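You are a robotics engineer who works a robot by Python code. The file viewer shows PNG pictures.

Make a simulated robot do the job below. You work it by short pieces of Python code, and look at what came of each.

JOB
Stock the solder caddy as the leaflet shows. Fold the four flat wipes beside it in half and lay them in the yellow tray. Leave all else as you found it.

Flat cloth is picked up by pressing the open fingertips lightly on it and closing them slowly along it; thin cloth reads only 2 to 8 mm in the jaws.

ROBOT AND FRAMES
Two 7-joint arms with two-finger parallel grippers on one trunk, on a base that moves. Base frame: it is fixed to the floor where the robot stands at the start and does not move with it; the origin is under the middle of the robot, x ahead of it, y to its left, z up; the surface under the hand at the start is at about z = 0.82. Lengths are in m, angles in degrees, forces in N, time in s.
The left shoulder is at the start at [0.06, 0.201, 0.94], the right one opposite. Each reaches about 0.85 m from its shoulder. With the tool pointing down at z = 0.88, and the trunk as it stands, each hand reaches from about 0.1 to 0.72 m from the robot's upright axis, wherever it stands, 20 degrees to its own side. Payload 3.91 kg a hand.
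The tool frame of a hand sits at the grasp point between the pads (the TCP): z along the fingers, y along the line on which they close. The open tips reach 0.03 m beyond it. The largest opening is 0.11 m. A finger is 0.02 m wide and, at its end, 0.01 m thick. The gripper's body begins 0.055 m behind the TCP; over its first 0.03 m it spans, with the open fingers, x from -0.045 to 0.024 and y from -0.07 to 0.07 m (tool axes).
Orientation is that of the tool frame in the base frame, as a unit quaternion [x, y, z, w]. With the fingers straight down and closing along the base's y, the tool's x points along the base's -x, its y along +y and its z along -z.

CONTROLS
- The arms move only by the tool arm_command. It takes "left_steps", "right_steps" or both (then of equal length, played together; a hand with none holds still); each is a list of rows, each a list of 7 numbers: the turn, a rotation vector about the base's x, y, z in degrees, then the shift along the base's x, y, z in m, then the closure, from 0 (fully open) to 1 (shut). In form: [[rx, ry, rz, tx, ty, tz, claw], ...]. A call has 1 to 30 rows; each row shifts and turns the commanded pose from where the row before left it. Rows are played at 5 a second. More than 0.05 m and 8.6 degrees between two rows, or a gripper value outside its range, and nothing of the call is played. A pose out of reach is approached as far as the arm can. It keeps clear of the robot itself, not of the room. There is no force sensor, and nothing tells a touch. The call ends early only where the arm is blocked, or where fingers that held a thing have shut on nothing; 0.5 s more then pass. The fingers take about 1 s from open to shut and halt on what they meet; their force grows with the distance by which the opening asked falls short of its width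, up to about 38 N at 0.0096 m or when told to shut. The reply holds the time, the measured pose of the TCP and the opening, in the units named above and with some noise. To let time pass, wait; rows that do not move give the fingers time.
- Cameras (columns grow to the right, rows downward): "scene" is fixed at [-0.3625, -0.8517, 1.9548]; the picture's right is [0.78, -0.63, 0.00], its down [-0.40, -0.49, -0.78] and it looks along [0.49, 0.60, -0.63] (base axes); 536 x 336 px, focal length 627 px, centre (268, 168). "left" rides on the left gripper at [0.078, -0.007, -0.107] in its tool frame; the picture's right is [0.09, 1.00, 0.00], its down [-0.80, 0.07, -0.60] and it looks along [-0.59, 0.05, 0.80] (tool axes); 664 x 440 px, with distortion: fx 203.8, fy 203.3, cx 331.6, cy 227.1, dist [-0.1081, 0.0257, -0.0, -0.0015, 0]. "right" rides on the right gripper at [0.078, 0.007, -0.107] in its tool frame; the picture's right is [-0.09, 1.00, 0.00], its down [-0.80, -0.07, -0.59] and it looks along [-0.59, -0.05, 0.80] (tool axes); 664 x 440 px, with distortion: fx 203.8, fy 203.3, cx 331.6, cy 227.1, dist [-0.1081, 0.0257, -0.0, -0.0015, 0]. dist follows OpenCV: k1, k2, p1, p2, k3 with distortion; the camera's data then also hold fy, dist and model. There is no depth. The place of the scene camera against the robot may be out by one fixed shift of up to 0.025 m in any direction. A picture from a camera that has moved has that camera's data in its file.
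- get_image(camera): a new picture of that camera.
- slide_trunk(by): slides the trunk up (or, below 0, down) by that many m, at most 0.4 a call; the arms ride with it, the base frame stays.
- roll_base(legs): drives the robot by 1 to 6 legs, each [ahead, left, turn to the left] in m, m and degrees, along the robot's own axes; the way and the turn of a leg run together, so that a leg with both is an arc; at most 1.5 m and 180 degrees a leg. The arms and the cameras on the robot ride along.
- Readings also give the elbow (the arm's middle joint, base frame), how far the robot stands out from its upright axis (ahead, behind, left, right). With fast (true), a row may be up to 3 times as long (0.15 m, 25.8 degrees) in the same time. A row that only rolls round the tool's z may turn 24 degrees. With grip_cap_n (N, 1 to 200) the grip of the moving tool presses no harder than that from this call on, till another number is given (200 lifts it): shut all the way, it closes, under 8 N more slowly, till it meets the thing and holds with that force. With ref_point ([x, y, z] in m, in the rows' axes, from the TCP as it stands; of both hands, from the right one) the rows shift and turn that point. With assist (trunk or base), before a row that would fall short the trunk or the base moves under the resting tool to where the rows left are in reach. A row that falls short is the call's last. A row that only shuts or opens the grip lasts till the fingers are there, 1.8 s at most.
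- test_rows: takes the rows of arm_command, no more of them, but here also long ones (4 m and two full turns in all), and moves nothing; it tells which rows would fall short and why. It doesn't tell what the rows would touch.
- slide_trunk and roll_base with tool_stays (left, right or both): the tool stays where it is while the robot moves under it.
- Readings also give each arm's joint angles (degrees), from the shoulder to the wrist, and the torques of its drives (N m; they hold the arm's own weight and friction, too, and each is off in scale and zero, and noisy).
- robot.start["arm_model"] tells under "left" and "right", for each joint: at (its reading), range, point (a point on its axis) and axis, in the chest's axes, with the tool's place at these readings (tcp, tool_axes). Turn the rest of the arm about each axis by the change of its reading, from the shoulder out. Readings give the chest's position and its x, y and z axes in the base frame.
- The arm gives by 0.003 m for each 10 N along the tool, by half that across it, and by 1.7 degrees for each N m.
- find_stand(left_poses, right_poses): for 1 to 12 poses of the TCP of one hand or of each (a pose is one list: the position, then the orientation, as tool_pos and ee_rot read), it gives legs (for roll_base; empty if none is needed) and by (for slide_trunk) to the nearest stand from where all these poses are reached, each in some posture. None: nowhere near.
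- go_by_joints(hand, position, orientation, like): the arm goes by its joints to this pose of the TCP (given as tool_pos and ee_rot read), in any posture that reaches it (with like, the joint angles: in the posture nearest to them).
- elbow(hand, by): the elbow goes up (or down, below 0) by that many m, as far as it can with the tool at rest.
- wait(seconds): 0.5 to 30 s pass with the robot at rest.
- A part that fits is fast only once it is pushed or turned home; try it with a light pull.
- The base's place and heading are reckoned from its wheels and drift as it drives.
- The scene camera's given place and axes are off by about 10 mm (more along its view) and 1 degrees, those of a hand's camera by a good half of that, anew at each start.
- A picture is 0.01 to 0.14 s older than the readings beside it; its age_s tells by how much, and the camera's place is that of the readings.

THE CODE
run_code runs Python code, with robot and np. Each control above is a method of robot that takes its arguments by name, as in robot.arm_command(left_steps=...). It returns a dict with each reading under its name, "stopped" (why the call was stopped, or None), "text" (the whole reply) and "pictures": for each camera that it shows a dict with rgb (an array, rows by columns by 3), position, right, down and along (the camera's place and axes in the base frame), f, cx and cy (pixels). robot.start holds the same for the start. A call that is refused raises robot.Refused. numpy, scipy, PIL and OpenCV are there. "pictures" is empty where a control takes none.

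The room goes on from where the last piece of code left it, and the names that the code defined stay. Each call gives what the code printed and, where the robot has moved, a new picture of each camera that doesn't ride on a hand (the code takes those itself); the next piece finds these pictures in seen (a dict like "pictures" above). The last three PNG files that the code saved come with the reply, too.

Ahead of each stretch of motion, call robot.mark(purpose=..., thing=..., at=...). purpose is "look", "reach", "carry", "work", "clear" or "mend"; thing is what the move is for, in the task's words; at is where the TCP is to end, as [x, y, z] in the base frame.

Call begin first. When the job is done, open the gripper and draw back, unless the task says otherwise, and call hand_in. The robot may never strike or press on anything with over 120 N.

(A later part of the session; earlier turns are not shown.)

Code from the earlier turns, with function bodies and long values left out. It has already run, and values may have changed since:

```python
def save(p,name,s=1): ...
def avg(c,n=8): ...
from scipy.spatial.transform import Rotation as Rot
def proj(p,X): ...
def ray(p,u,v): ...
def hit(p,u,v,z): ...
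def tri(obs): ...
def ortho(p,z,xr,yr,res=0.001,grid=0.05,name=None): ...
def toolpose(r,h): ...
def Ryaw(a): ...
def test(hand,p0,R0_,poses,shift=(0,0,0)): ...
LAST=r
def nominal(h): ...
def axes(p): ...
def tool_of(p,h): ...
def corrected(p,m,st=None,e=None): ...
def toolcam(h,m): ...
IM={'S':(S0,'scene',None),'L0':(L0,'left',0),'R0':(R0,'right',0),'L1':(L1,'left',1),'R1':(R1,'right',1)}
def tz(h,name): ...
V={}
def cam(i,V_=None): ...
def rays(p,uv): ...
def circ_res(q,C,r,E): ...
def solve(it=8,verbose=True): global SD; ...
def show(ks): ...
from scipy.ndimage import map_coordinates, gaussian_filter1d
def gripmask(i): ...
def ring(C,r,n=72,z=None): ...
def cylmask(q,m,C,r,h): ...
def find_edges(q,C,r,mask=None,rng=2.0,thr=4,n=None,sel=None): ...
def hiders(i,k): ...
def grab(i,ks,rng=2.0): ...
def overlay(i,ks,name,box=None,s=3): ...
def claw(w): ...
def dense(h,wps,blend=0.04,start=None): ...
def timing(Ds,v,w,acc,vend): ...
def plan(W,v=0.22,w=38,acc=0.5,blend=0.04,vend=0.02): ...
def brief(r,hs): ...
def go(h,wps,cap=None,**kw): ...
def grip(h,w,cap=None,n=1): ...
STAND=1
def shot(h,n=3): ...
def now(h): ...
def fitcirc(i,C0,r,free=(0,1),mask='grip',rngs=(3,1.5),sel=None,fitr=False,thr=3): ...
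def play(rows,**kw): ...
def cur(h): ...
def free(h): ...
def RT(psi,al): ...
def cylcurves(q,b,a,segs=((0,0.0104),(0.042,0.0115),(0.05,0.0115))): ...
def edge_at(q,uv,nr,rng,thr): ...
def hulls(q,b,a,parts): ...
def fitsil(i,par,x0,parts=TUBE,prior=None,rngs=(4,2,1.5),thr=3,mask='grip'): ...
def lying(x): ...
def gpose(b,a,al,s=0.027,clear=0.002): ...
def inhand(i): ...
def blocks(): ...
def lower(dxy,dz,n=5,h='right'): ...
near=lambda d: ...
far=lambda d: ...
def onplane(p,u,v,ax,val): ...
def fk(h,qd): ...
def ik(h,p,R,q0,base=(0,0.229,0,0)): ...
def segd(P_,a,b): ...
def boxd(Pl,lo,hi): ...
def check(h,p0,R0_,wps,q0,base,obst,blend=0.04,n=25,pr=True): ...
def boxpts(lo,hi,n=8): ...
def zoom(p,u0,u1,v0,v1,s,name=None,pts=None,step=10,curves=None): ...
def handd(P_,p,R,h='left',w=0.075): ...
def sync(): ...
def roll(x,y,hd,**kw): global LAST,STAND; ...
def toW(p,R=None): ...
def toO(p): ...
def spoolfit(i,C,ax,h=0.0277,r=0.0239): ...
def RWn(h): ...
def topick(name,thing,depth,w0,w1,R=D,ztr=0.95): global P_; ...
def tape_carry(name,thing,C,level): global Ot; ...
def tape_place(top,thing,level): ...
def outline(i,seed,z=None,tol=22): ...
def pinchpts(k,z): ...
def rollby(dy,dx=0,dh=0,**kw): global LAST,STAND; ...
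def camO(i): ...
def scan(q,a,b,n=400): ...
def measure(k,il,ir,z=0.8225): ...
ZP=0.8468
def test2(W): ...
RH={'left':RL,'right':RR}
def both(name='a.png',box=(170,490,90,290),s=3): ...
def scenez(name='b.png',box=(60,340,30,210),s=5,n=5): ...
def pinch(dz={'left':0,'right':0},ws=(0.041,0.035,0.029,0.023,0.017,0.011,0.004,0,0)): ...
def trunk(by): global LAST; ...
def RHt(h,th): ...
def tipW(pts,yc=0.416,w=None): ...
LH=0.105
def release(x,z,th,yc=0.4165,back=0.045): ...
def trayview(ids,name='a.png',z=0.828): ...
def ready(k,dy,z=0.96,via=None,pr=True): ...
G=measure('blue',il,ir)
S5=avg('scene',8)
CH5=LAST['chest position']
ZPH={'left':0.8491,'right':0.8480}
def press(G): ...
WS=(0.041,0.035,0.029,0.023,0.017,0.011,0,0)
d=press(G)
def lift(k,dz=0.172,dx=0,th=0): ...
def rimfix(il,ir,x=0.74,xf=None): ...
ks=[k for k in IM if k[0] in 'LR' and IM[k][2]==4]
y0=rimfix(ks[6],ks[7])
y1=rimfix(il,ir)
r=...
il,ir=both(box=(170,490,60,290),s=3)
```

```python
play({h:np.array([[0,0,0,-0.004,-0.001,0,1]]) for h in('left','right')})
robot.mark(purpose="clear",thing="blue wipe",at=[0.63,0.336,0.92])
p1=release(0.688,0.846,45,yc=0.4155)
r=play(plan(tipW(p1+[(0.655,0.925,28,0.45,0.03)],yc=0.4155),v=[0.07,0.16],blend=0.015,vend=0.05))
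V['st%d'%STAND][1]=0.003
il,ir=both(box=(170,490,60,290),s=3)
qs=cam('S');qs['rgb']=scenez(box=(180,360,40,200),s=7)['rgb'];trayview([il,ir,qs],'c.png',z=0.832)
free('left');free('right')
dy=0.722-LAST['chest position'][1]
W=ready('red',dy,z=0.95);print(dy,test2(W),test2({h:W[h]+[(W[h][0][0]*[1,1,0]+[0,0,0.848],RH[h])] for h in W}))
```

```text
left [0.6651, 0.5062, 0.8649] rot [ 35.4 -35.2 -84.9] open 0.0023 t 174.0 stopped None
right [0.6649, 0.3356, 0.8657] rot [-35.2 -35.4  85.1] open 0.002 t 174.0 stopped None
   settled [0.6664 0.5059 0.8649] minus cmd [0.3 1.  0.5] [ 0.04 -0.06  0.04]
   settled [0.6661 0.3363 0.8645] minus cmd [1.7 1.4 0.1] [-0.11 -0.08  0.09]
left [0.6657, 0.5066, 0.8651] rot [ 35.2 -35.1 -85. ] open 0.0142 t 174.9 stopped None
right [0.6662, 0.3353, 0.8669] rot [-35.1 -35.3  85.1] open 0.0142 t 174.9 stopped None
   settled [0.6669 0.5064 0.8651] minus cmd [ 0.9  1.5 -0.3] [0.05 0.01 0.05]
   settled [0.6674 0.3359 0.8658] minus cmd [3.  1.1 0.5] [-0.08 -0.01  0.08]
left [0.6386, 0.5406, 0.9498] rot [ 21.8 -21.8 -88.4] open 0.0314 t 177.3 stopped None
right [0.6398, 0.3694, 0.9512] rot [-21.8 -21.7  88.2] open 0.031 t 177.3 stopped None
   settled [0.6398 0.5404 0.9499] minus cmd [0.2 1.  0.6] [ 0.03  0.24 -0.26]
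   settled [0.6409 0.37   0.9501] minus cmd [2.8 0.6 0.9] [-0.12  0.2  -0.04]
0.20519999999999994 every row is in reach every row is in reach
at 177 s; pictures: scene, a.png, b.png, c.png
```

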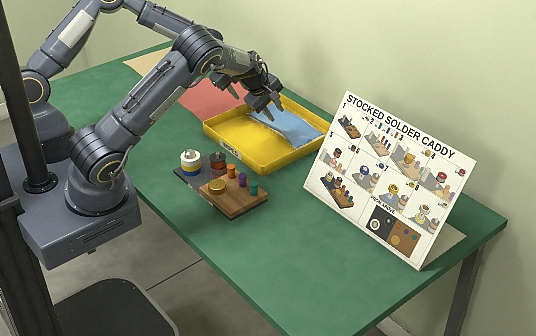

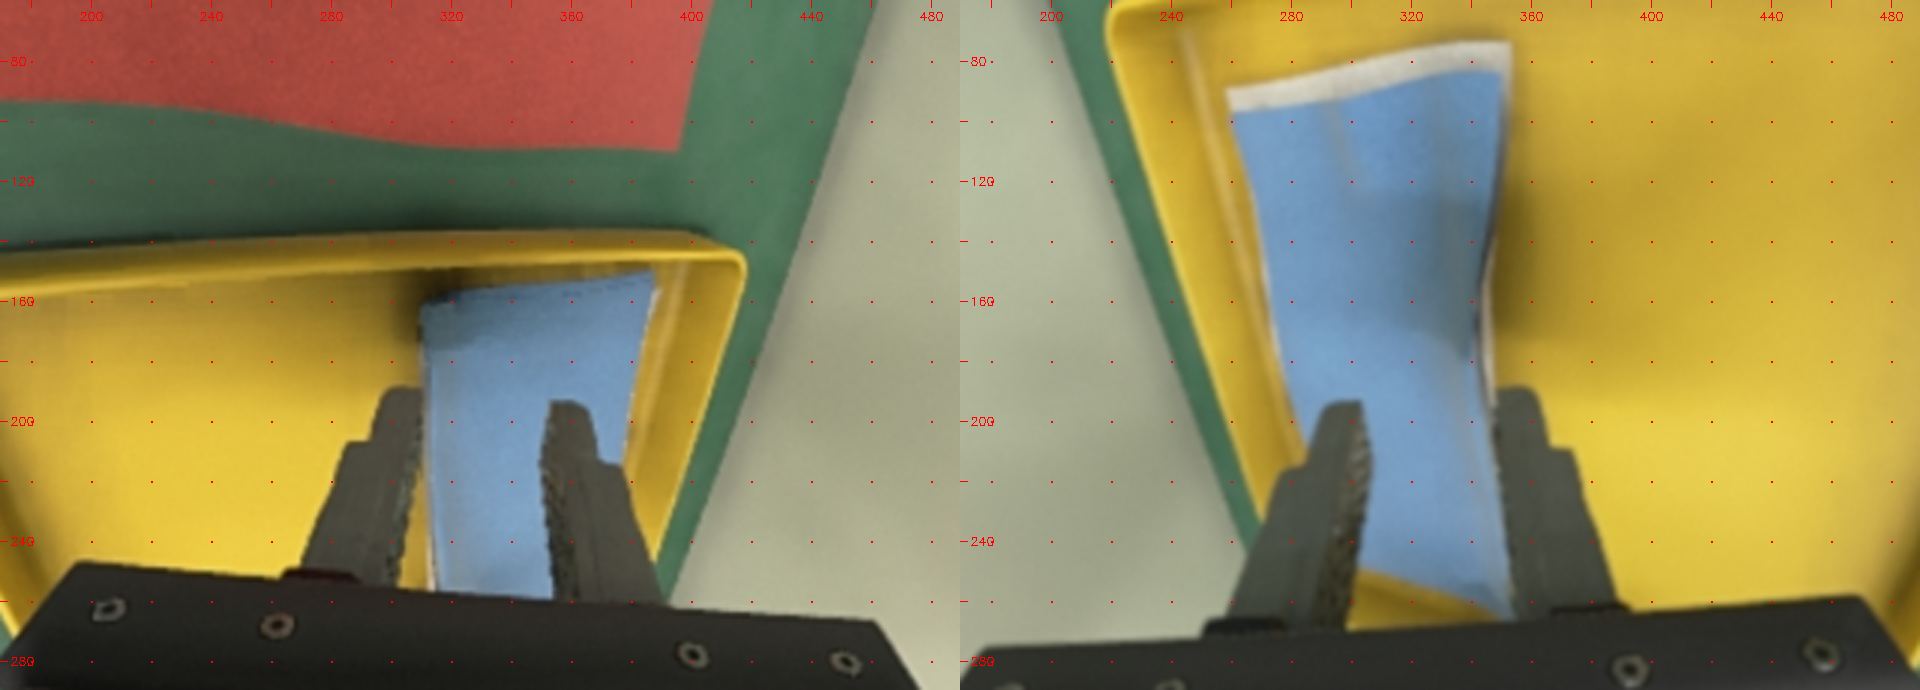

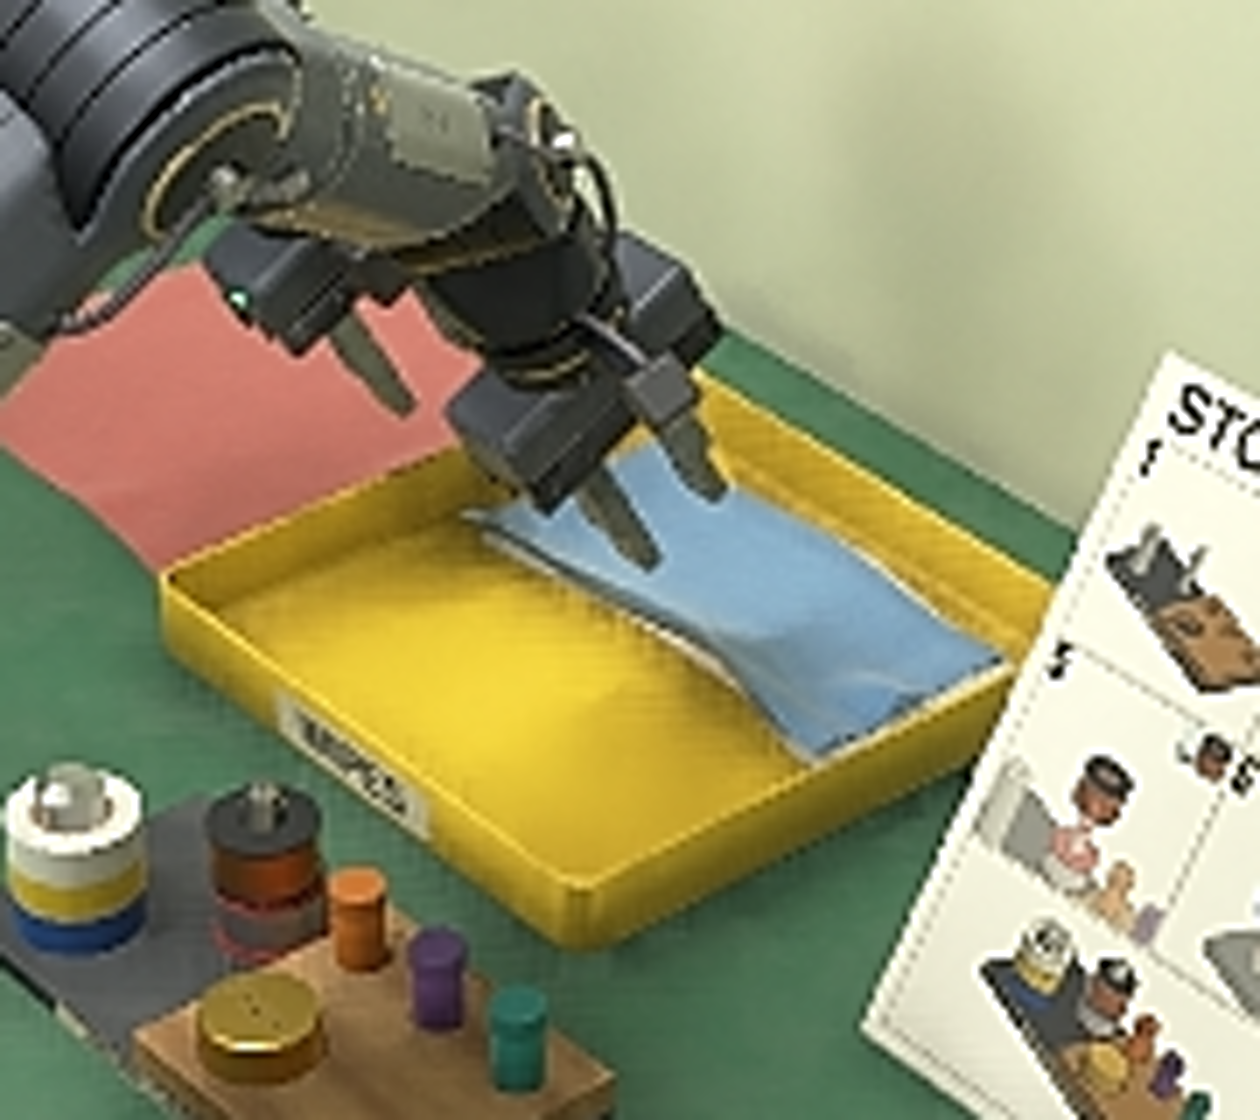

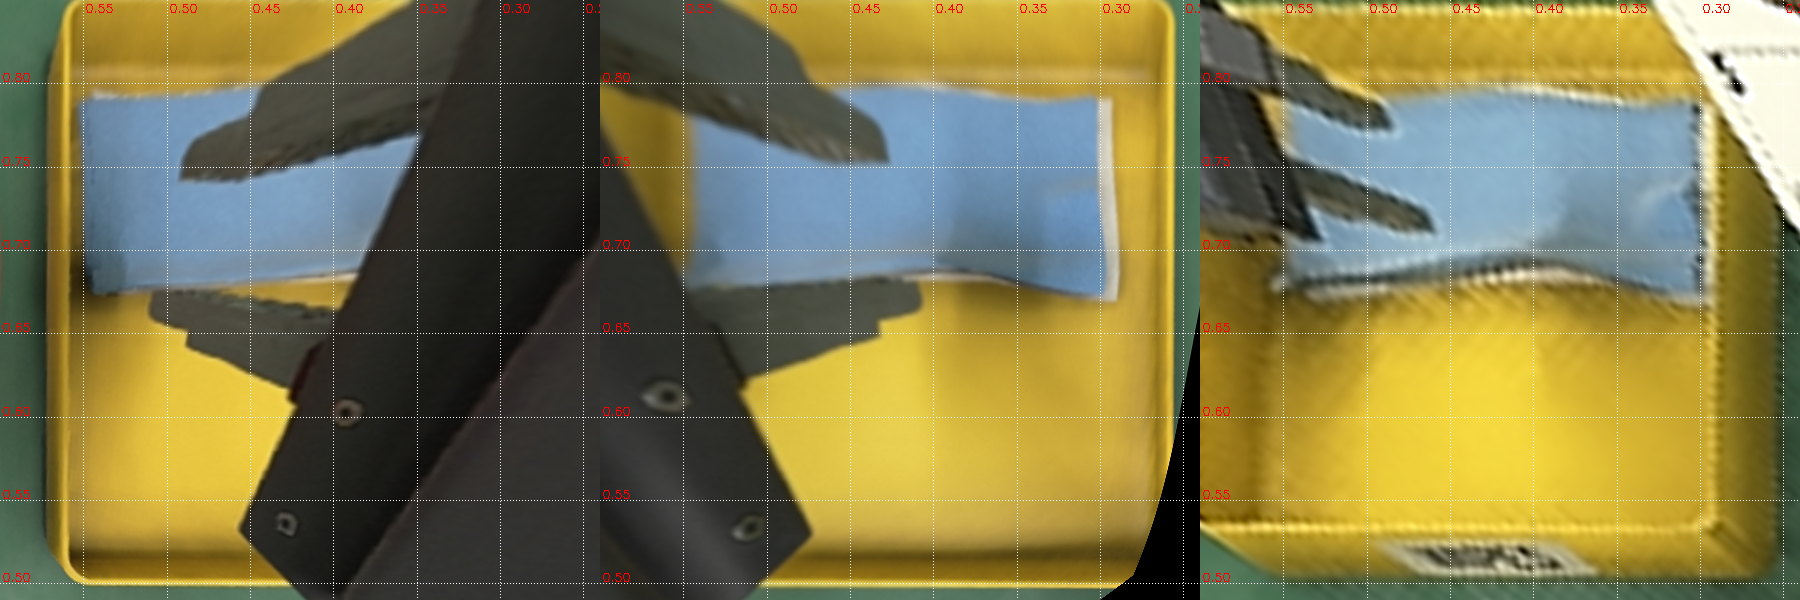

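```python
robot.mark(purpose="reach",thing="red wipe",at=list(pinchpts('red',0.849)['right']))
r=play(plan(W,v=0.2));print(r['left_joint angles'],r['right_joint angles'])
r=rollby(dy+0.003,dx=0.002)
il=shot('left');ir=shot('right');save(IM[il][0],'a.png',2);save(IM[ir][0],'b.png',2)
G=measure('red',il,ir)
print(test2({h:[(np.r_[G[h],ZP],RH[h]),(np.r_[G[h],0.95],RH[h]),(np.r_[G[h],1.02]-[0.03,0,0],Rot.from_euler('y',-10,degrees=True)*RH[h])] for h in G}))
qs=cam('S5')
for z in(0.16,0.2,0.24,0.28):
    o=np.array([hit(qs,u,v,z)[:2]-CH5[:2] for u,v in((15,256),(60,235),(75,231.5),(88,232.5),(98,240),(112,256),(126,272),(133,285),(128,300),(115,311),(70,333))]);print(z,o.round(3).tolist())
print('leg',[onplane(qs,u,v,1,1.142).round(3) for u,v in((69.5,178),(82.5,230),(77,174),(91,232))])
q=cam([k for k in IM if k[0]=='R' and IM[k][2]==5][0]);print('leg foot',hit(q,441.5,236,0),hit(q,446,234.5,0))
```

```text
left [0.6765, 0.6098, 0.9496] rot [  0.    0.  -91.2] open 0.0462 t 179.5 stopped None
right [0.6716, 0.4392, 0.9507] rot [ 0.1 -0.1 89. ] open 0.0449 t 179.5 stopped None
   settled [0.6775 0.6095 0.9496] minus cmd [1.2 1.4 0.2] [-0.02  0.01  0.14]
   settled [0.6727 0.4398 0.9495] minus cmd [2.8 1.3 0.3] [-0.01 -0.04  0.2 ]
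[-6.2, 75.8, 23.7, 26.8, -42.6, 85.6, -71.8] [-8.5, 75.3, 19.0, 28.1, -38.0, 84.4, -68.7]
chest [0.001, 0.7276, 1.0899] heading 0.17 [-0.0022, 0.7256, 0.3] None
left [0.6804, 0.8231, 0.9496] rot [  0.   0. -91.] open 0.0462 t 181.5 stopped None
right [0.6762, 0.6525, 0.9507] rot [ 0.1 -0.1 89.2] open 0.0449 t 181.5 stopped None
left [[0.5576, 0.8035], [0.5572, 0.8029], [0.5557, 0.8028]] [0.8557 0.8538 0.8475 0.8474]
right [[0.5491, 0.797], [0.5513, 0.7977], [0.5535, 0.7992]] [0.6078 0.6035 0.5976 0.6   ]
{'left': array([0.67994271, 0.81167497]), 'right': array([0.67464947, 0.64167497])} expected {'left': array([0.67649756, 0.81432512, 0.8225    ]), 'right': array([0.67272787, 0.64436692, 0.8225    ])}
every row is in reach
0.16 [[-0.036, 0.345], [0.154, 0.342], [0.212, 0.321], [0.251, 0.28], [0.262, 0.212], [0.262, 0.093], [0.262, -0.02], [0.249, -0.096], [0.198, -0.149], [0.136, -0.164], [-0.034, -0.15]]
0.2 [[-0.044, 0.299], [0.143, 0.296], [0.199, 0.276], [0.237, 0.236], [0.248, 0.17], [0.248, 0.053], [0.248, -0.057], [0.235, -0.132], [0.185, -0.183], [0.125, -0.198], [-0.041, -0.184]]
0.24 [[-0.051, 0.254], [0.131, 0.251], [0.186, 0.231], [0.223, 0.192], [0.234, 0.128], [0.234, 0.014], [0.234, -0.094], [0.222, -0.167], [0.173, -0.218], [0.113, -0.232], [-0.048, -0.218]]
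0.28 [[-0.058, 0.209], [0.12, 0.206], [0.173, 0.187], [0.21, 0.149], [0.22, 0.085], [0.22, -0.026], [0.22, -0.131], [0.208, -0.203], [0.16, -0.252], [0.102, -0.266], [-0.056, -0.252]]
leg [array([0.235, 1.142, 0.429]), array([0.232, 1.142, 0.151]), array([0.268, 1.142, 0.432]), array([0.265, 1.142, 0.12 ])]
leg foot [-0.30625807  1.77822787  0.        ] [-0.3366323   1.76841237  0.        ]
at 182 s; pictures: scene, a.png, b.png
```

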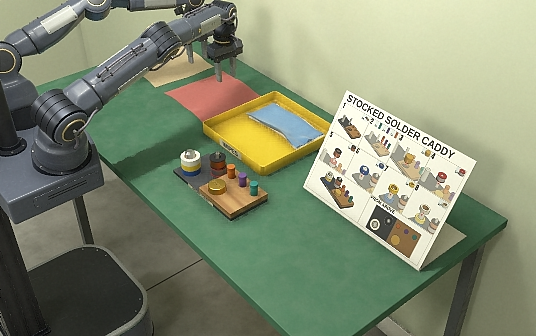

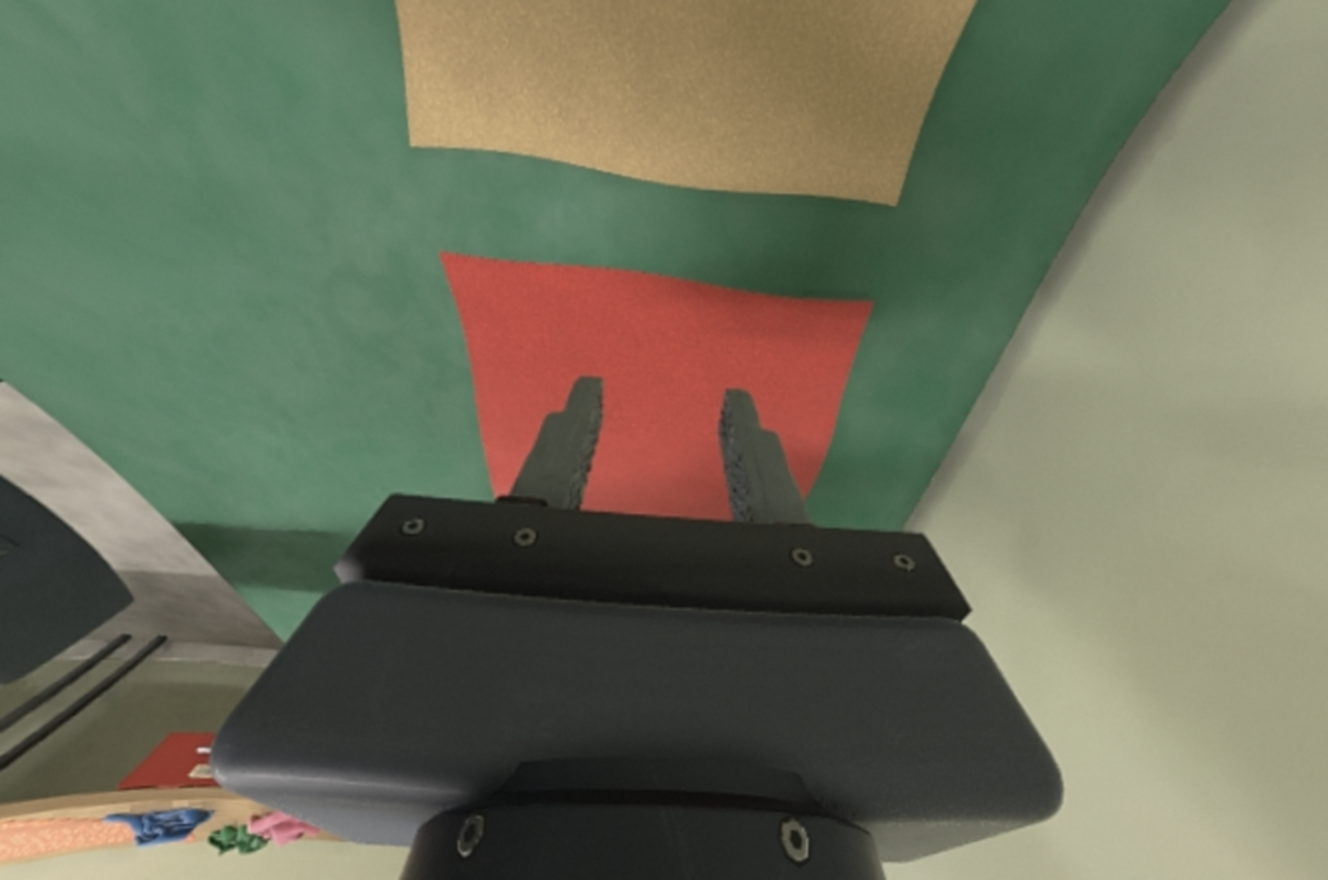

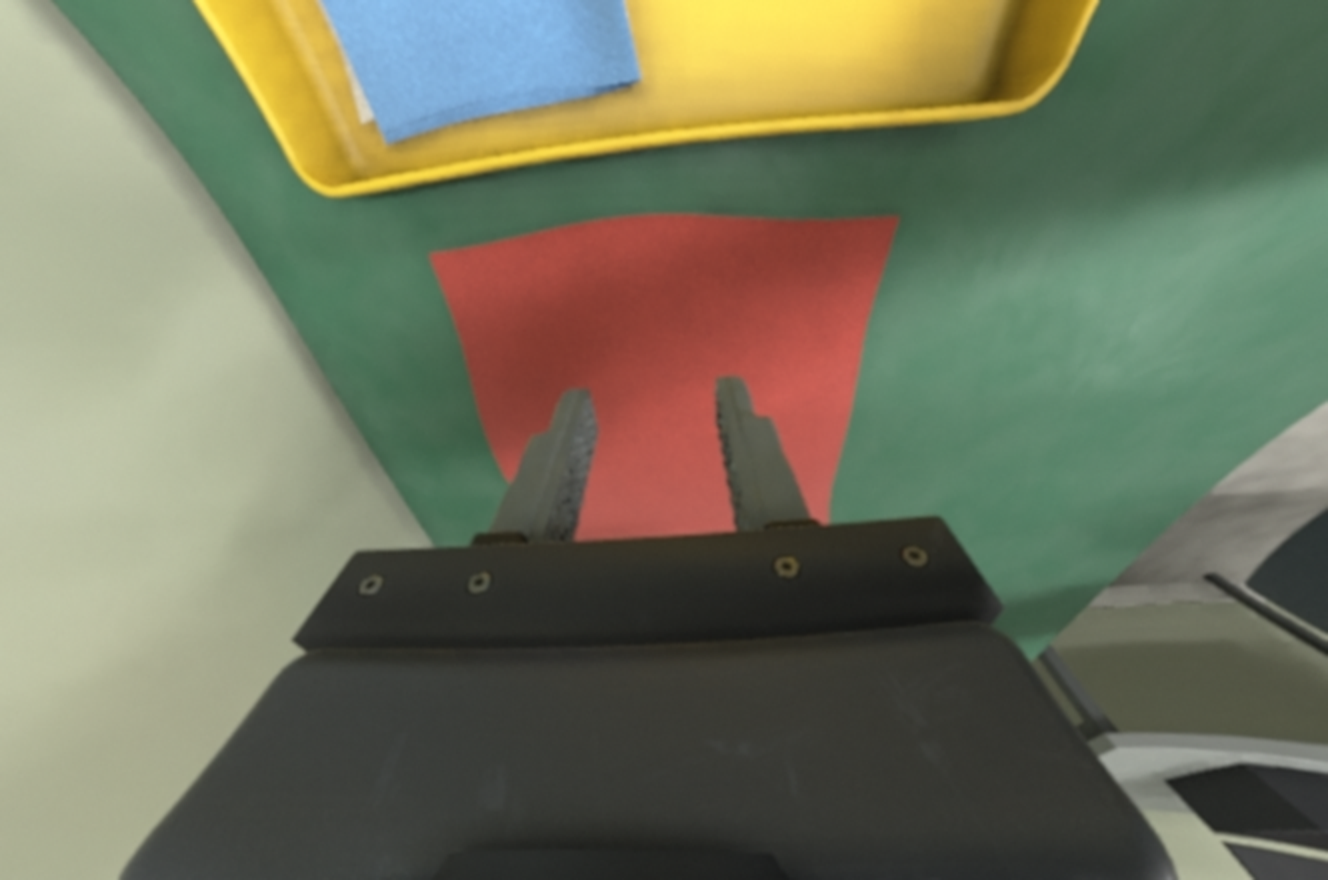

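```python
V['st%d'%STAND][:]=[-0.001,0.0045,0]
d=press(G)
r=pinch({h:float(np.clip(d[h]-0.002,-0.002,0.003)) if abs(d[h]-0.002)>0.0007 else 0 for h in d},ws=WS)
both('c.png')
if min(r['left_opening'],r['right_opening'])>0.0015:
    r=lift('red',dz=0.168,dx=-0.02,th=12)
    il,ir=both(box=(200,460,100,290),s=3);scenez(box=(100,340,10,190),s=5)
```

```text
left [0.6787, 0.8113, 0.8514] rot [  0.    0.  -91.5] open 0.0462 t 183.2 stopped None
right [0.6731, 0.641, 0.8514] rot [ 0.1 -0.1 88.7] open 0.0449 t 183.2 stopped None
   settled [0.6799 0.8109 0.8512] minus cmd [0.1 0.3 2.7] [-0.01 -0.02 -0.11]
   settled [0.6741 0.6415 0.85  ] minus cmd [2.2 0.4 2.9] [ 0.03 -0.02 -0.11]
left z above aim 0.0021 [-6.96, -20.35, 1.43, -5.67, -0.04, 0.01, 0.03] [-5.97, -18.27, 0.74, -5.03, -0.15, -0.2, -0.04]
right z above aim 0.002 [-6.65, -26.42, 0.74, -4.74, -0.05, 0.1, 0.04] [-5.94, -23.93, 0.56, -4.13, -0.11, 0.25, 0.0]
left [0.6787, 0.8114, 0.8514] rot [  0.1  -0.4 -91.5] open 0.0023 t 186.8 stopped None
right [0.6736, 0.6408, 0.8513] rot [ 0.3 -0.3 88.7] open 0.002 t 186.8 stopped None
   settled [0.6799 0.811  0.8514] minus cmd [0.1 0.3 2.8] [-0.19 -0.24 -0.08]
   settled [0.6746 0.6414 0.85  ] minus cmd [2.8 0.3 2.9] [ 0.24 -0.01 -0.01]
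left [0.6581, 0.8115, 1.0174] rot [  9.7  -9.3 -91.1] open 0.0023 t 188.9 stopped None
right [0.6527, 0.6406, 1.0168] rot [-9.2 -9.8 88.3] open 0.002 t 188.9 stopped None
   settled [0.6589 0.8113 1.0173] minus cmd [-0.9  0.6  0.8] [ 0.09 -0.11 -0.11]
   settled [0.6534 0.6411 1.0156] minus cmd [1.6 0.  0.4] [ 0.23 -0.04  0.02]
at 190 s; pictures: scene, c.png, a.png, b.png
```

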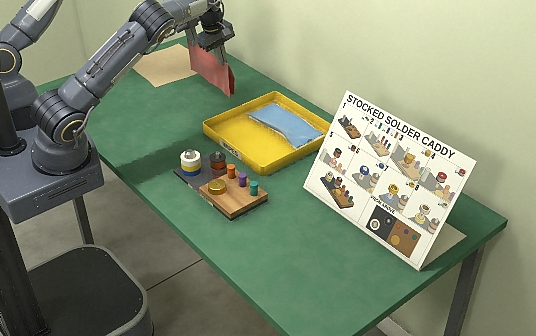

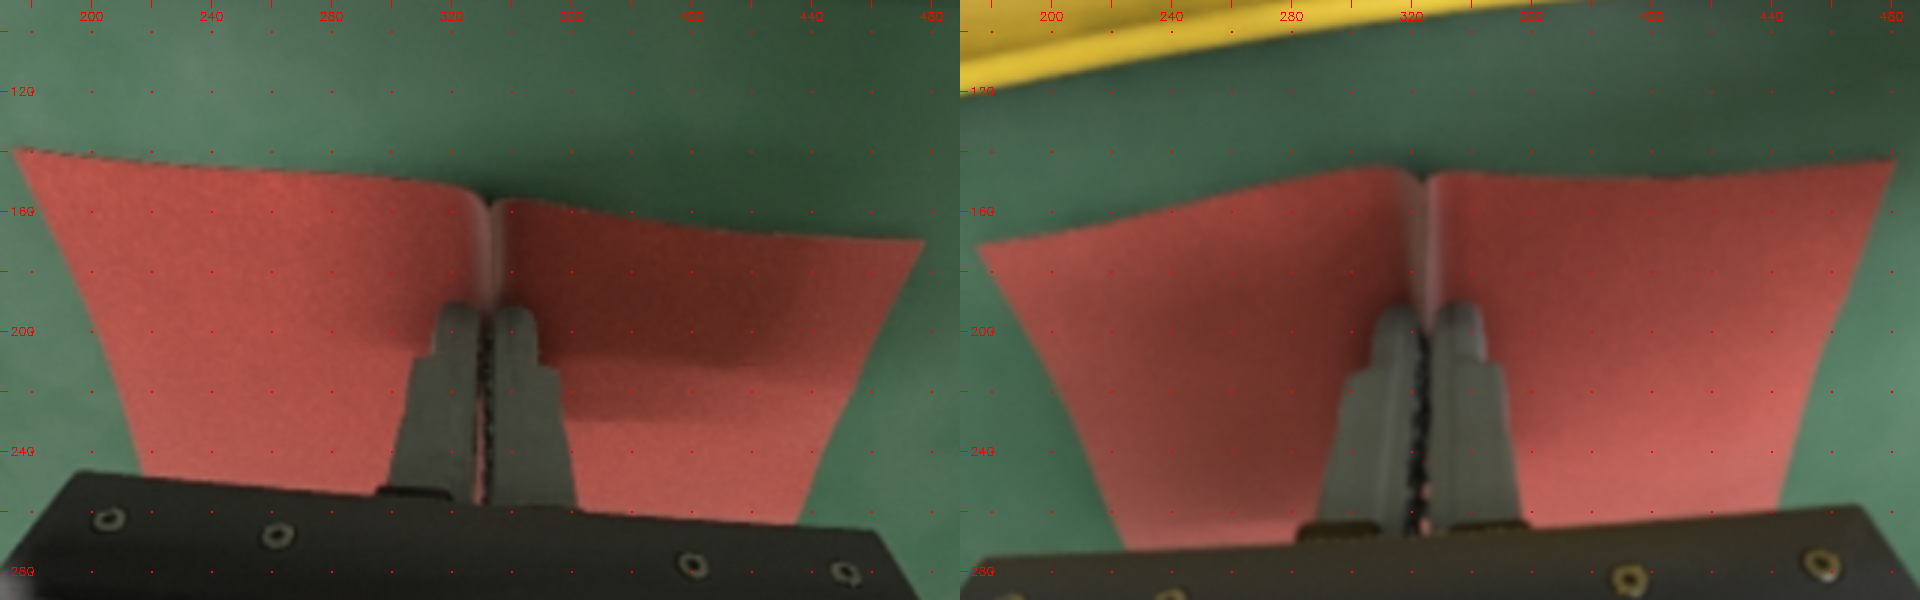

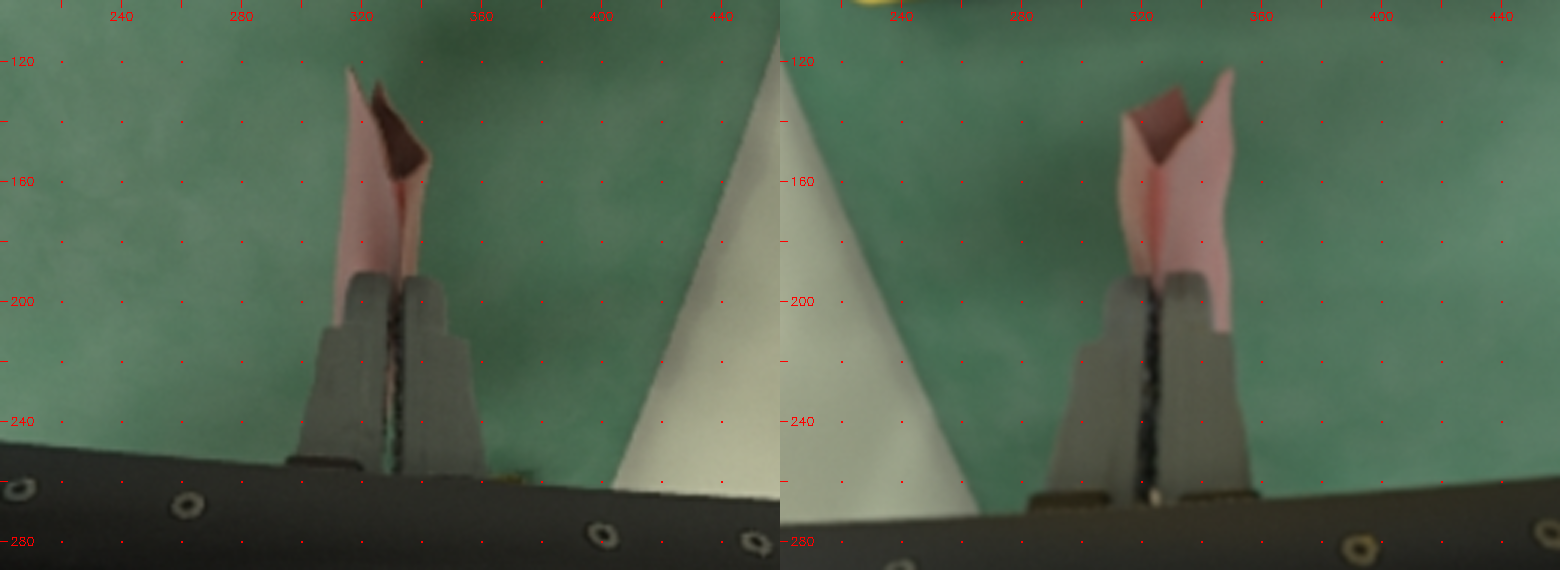

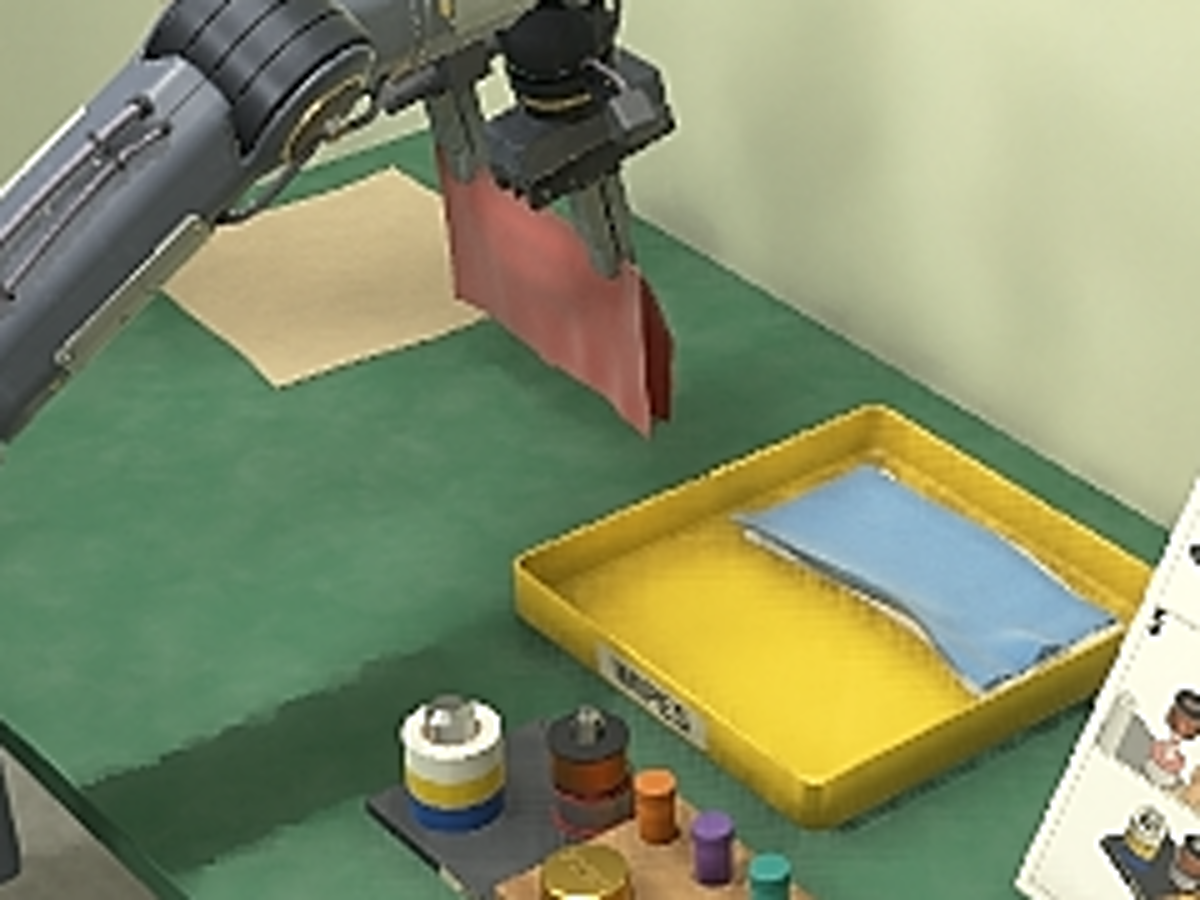

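```python
robot.mark(purpose="carry",thing="red wipe",at=[0.555,0.331,0.861])
r=rollby(0.585-LAST['chest position'][1],dx=-0.002)
free('left');free('right');ZF=0.824
LAY=[(0.660,0.929,32),(0.634,0.916,32),(0.598,0.878,32),(0.569,0.837,32)]
pre=[(0.669,0.985,30,0.4165),(0.669,ZF+LH+0.016,32)]
print(test2(tipW(pre+LAY,yc=0.4165)))
r=play(plan(tipW(pre,yc=0.4165),v=[0.16,0.1],acc=0.25,blend=0.03))
il,ir=both(box=(170,490,60,290),s=3);qs=cam('S');qs['rgb']=scenez(box=(180,360,40,200),s=7)['rgb']
trayview([il,ir],'c.png',z=0.860)
```

```text
chest [-0.0015, 0.5836, 1.09] heading 0.1 [-0.0013, 0.5883, 0.2] None
left [0.6558, 0.6672, 1.0174] rot [  9.7  -9.3 -91.2] open 0.0023 t 191.5 stopped None
right [0.6505, 0.4964, 1.0166] rot [-9.3 -9.4 88.4] open 0.002 t 191.5 stopped None
every row is in reach
left [0.6538, 0.4962, 0.9684] rot [ 25.  -25.2 -87.6] open 0.0023 t 194.1 stopped None
right [0.6539, 0.3253, 0.9697] rot [-24.9 -24.9  87.3] open 0.002 t 194.1 stopped None
   settled [0.6553 0.4963 0.9685] minus cmd [0.1 0.2 0.4] [-0.12  0.02 -0.16]
   settled [0.6548 0.3266 0.968 ] minus cmd [2.4 0.3 0.2] [-0.05  0.12 -0.18]
at 195 s; pictures: scene, a.png, b.png, c.png
```

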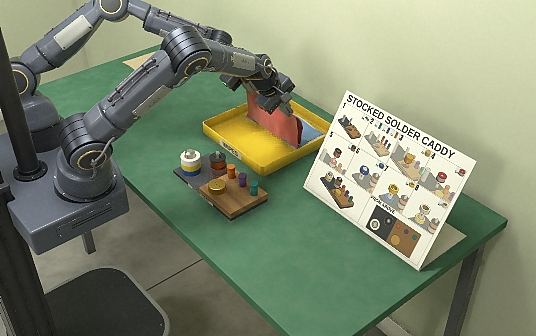

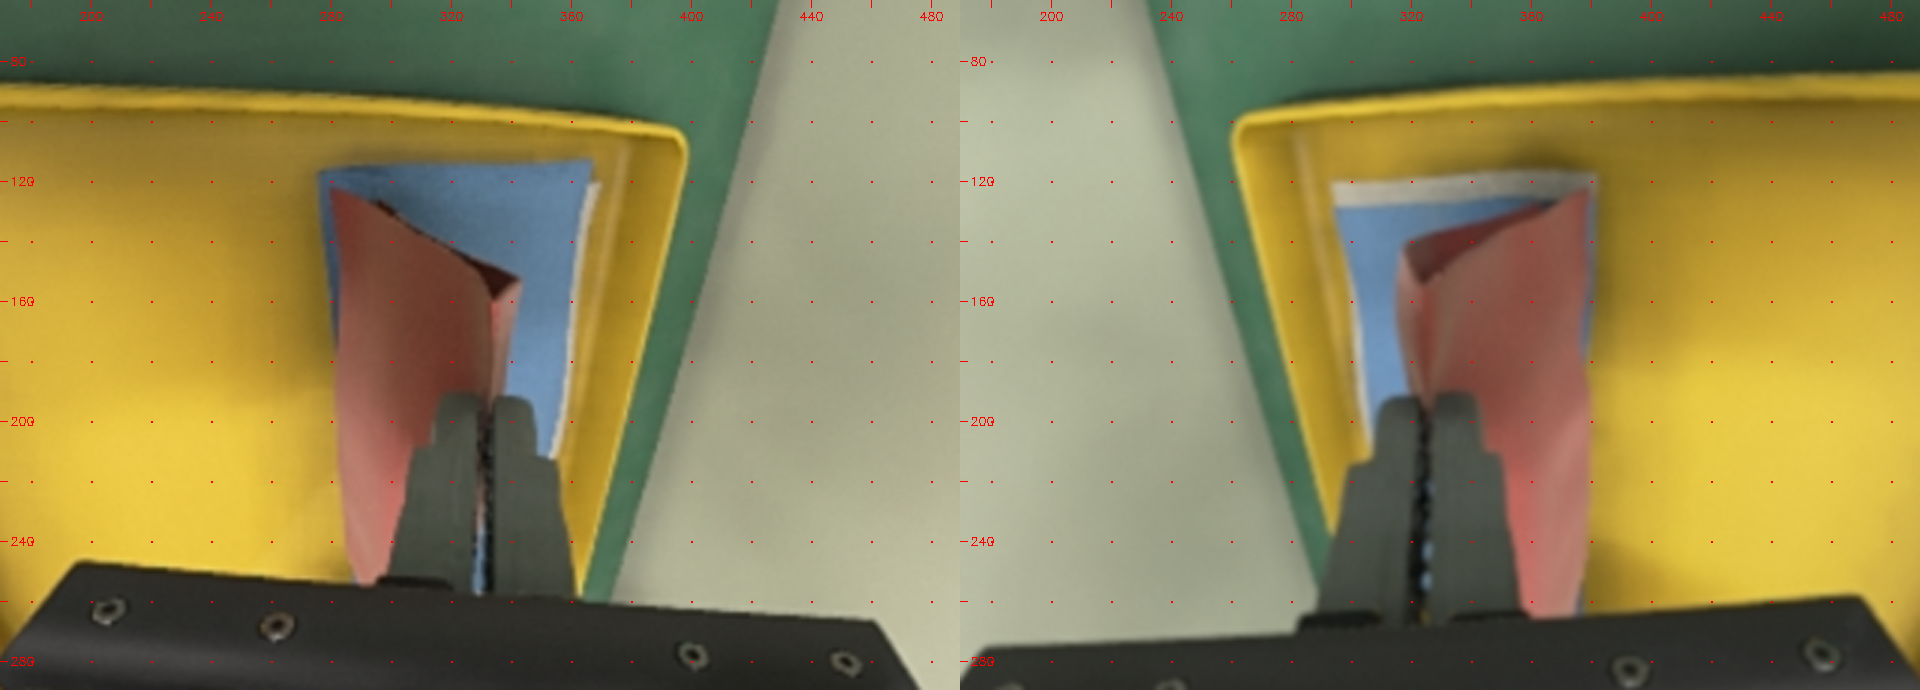

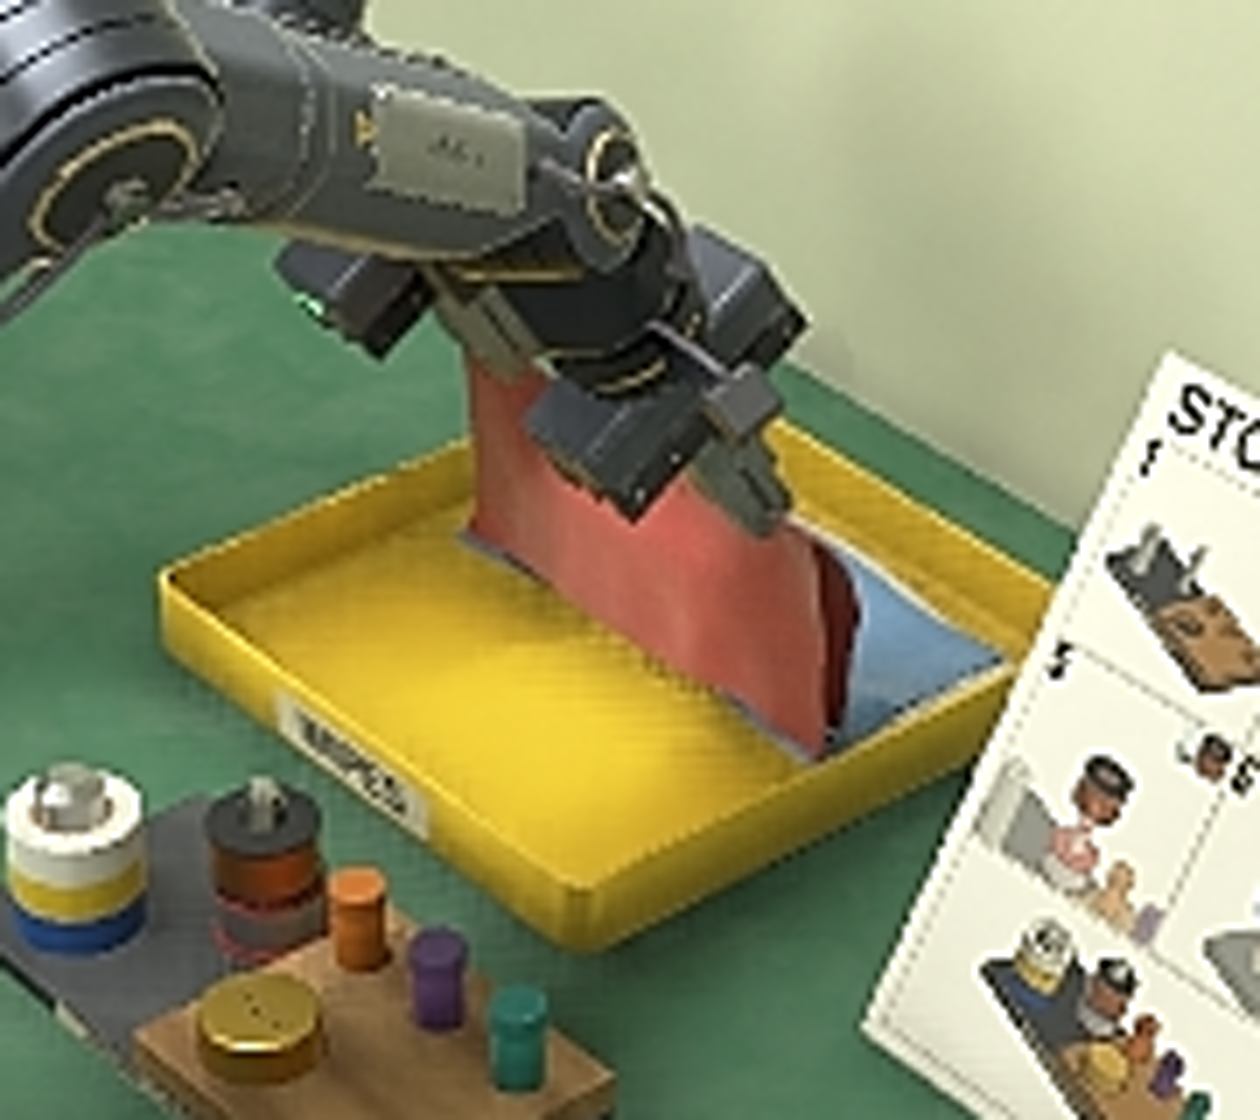

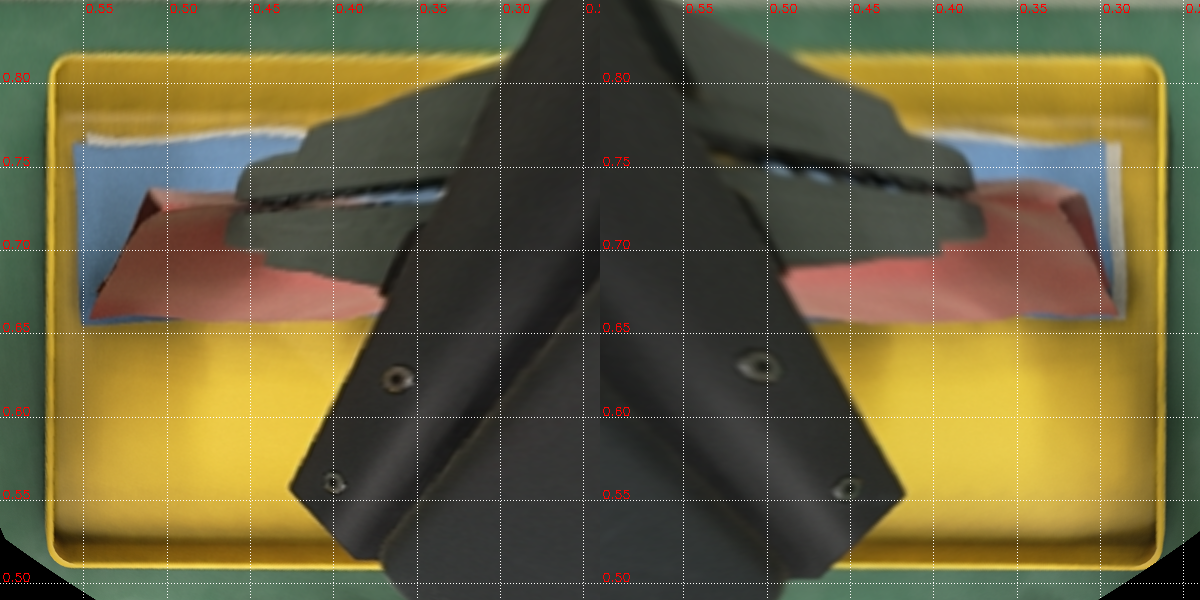

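```python
free('left');free('right')
LAY=[(0.657,0.932,31),(0.632,0.917,31),(0.595,0.879,30),(0.563,0.837,30)]
r=play(plan(tipW(LAY,yc=0.4165),v=0.08,acc=0.25,blend=0.015))
il,ir=both(box=(170,490,60,290),s=3);scenez(box=(180,360,60,220),s=7);
```

```text
left [0.549, 0.4978, 0.8615] rot [ 23.4 -23.6 -87.9] open 0.0023 t 197.5 stopped None
right [0.5494, 0.3267, 0.8632] rot [-23.4 -23.6  87.8] open 0.002 t 197.5 stopped None
   settled [0.5503 0.4976 0.8615] minus cmd [0.3 0.7 0.8] [-0.1  -0.01 -0.18]
   settled [0.5506 0.3274 0.862 ] minus cmd [3.  0.6 1.1] [-0.01  0.05 -0.01]
at 198 s; pictures: scene, a.png, b.png
```

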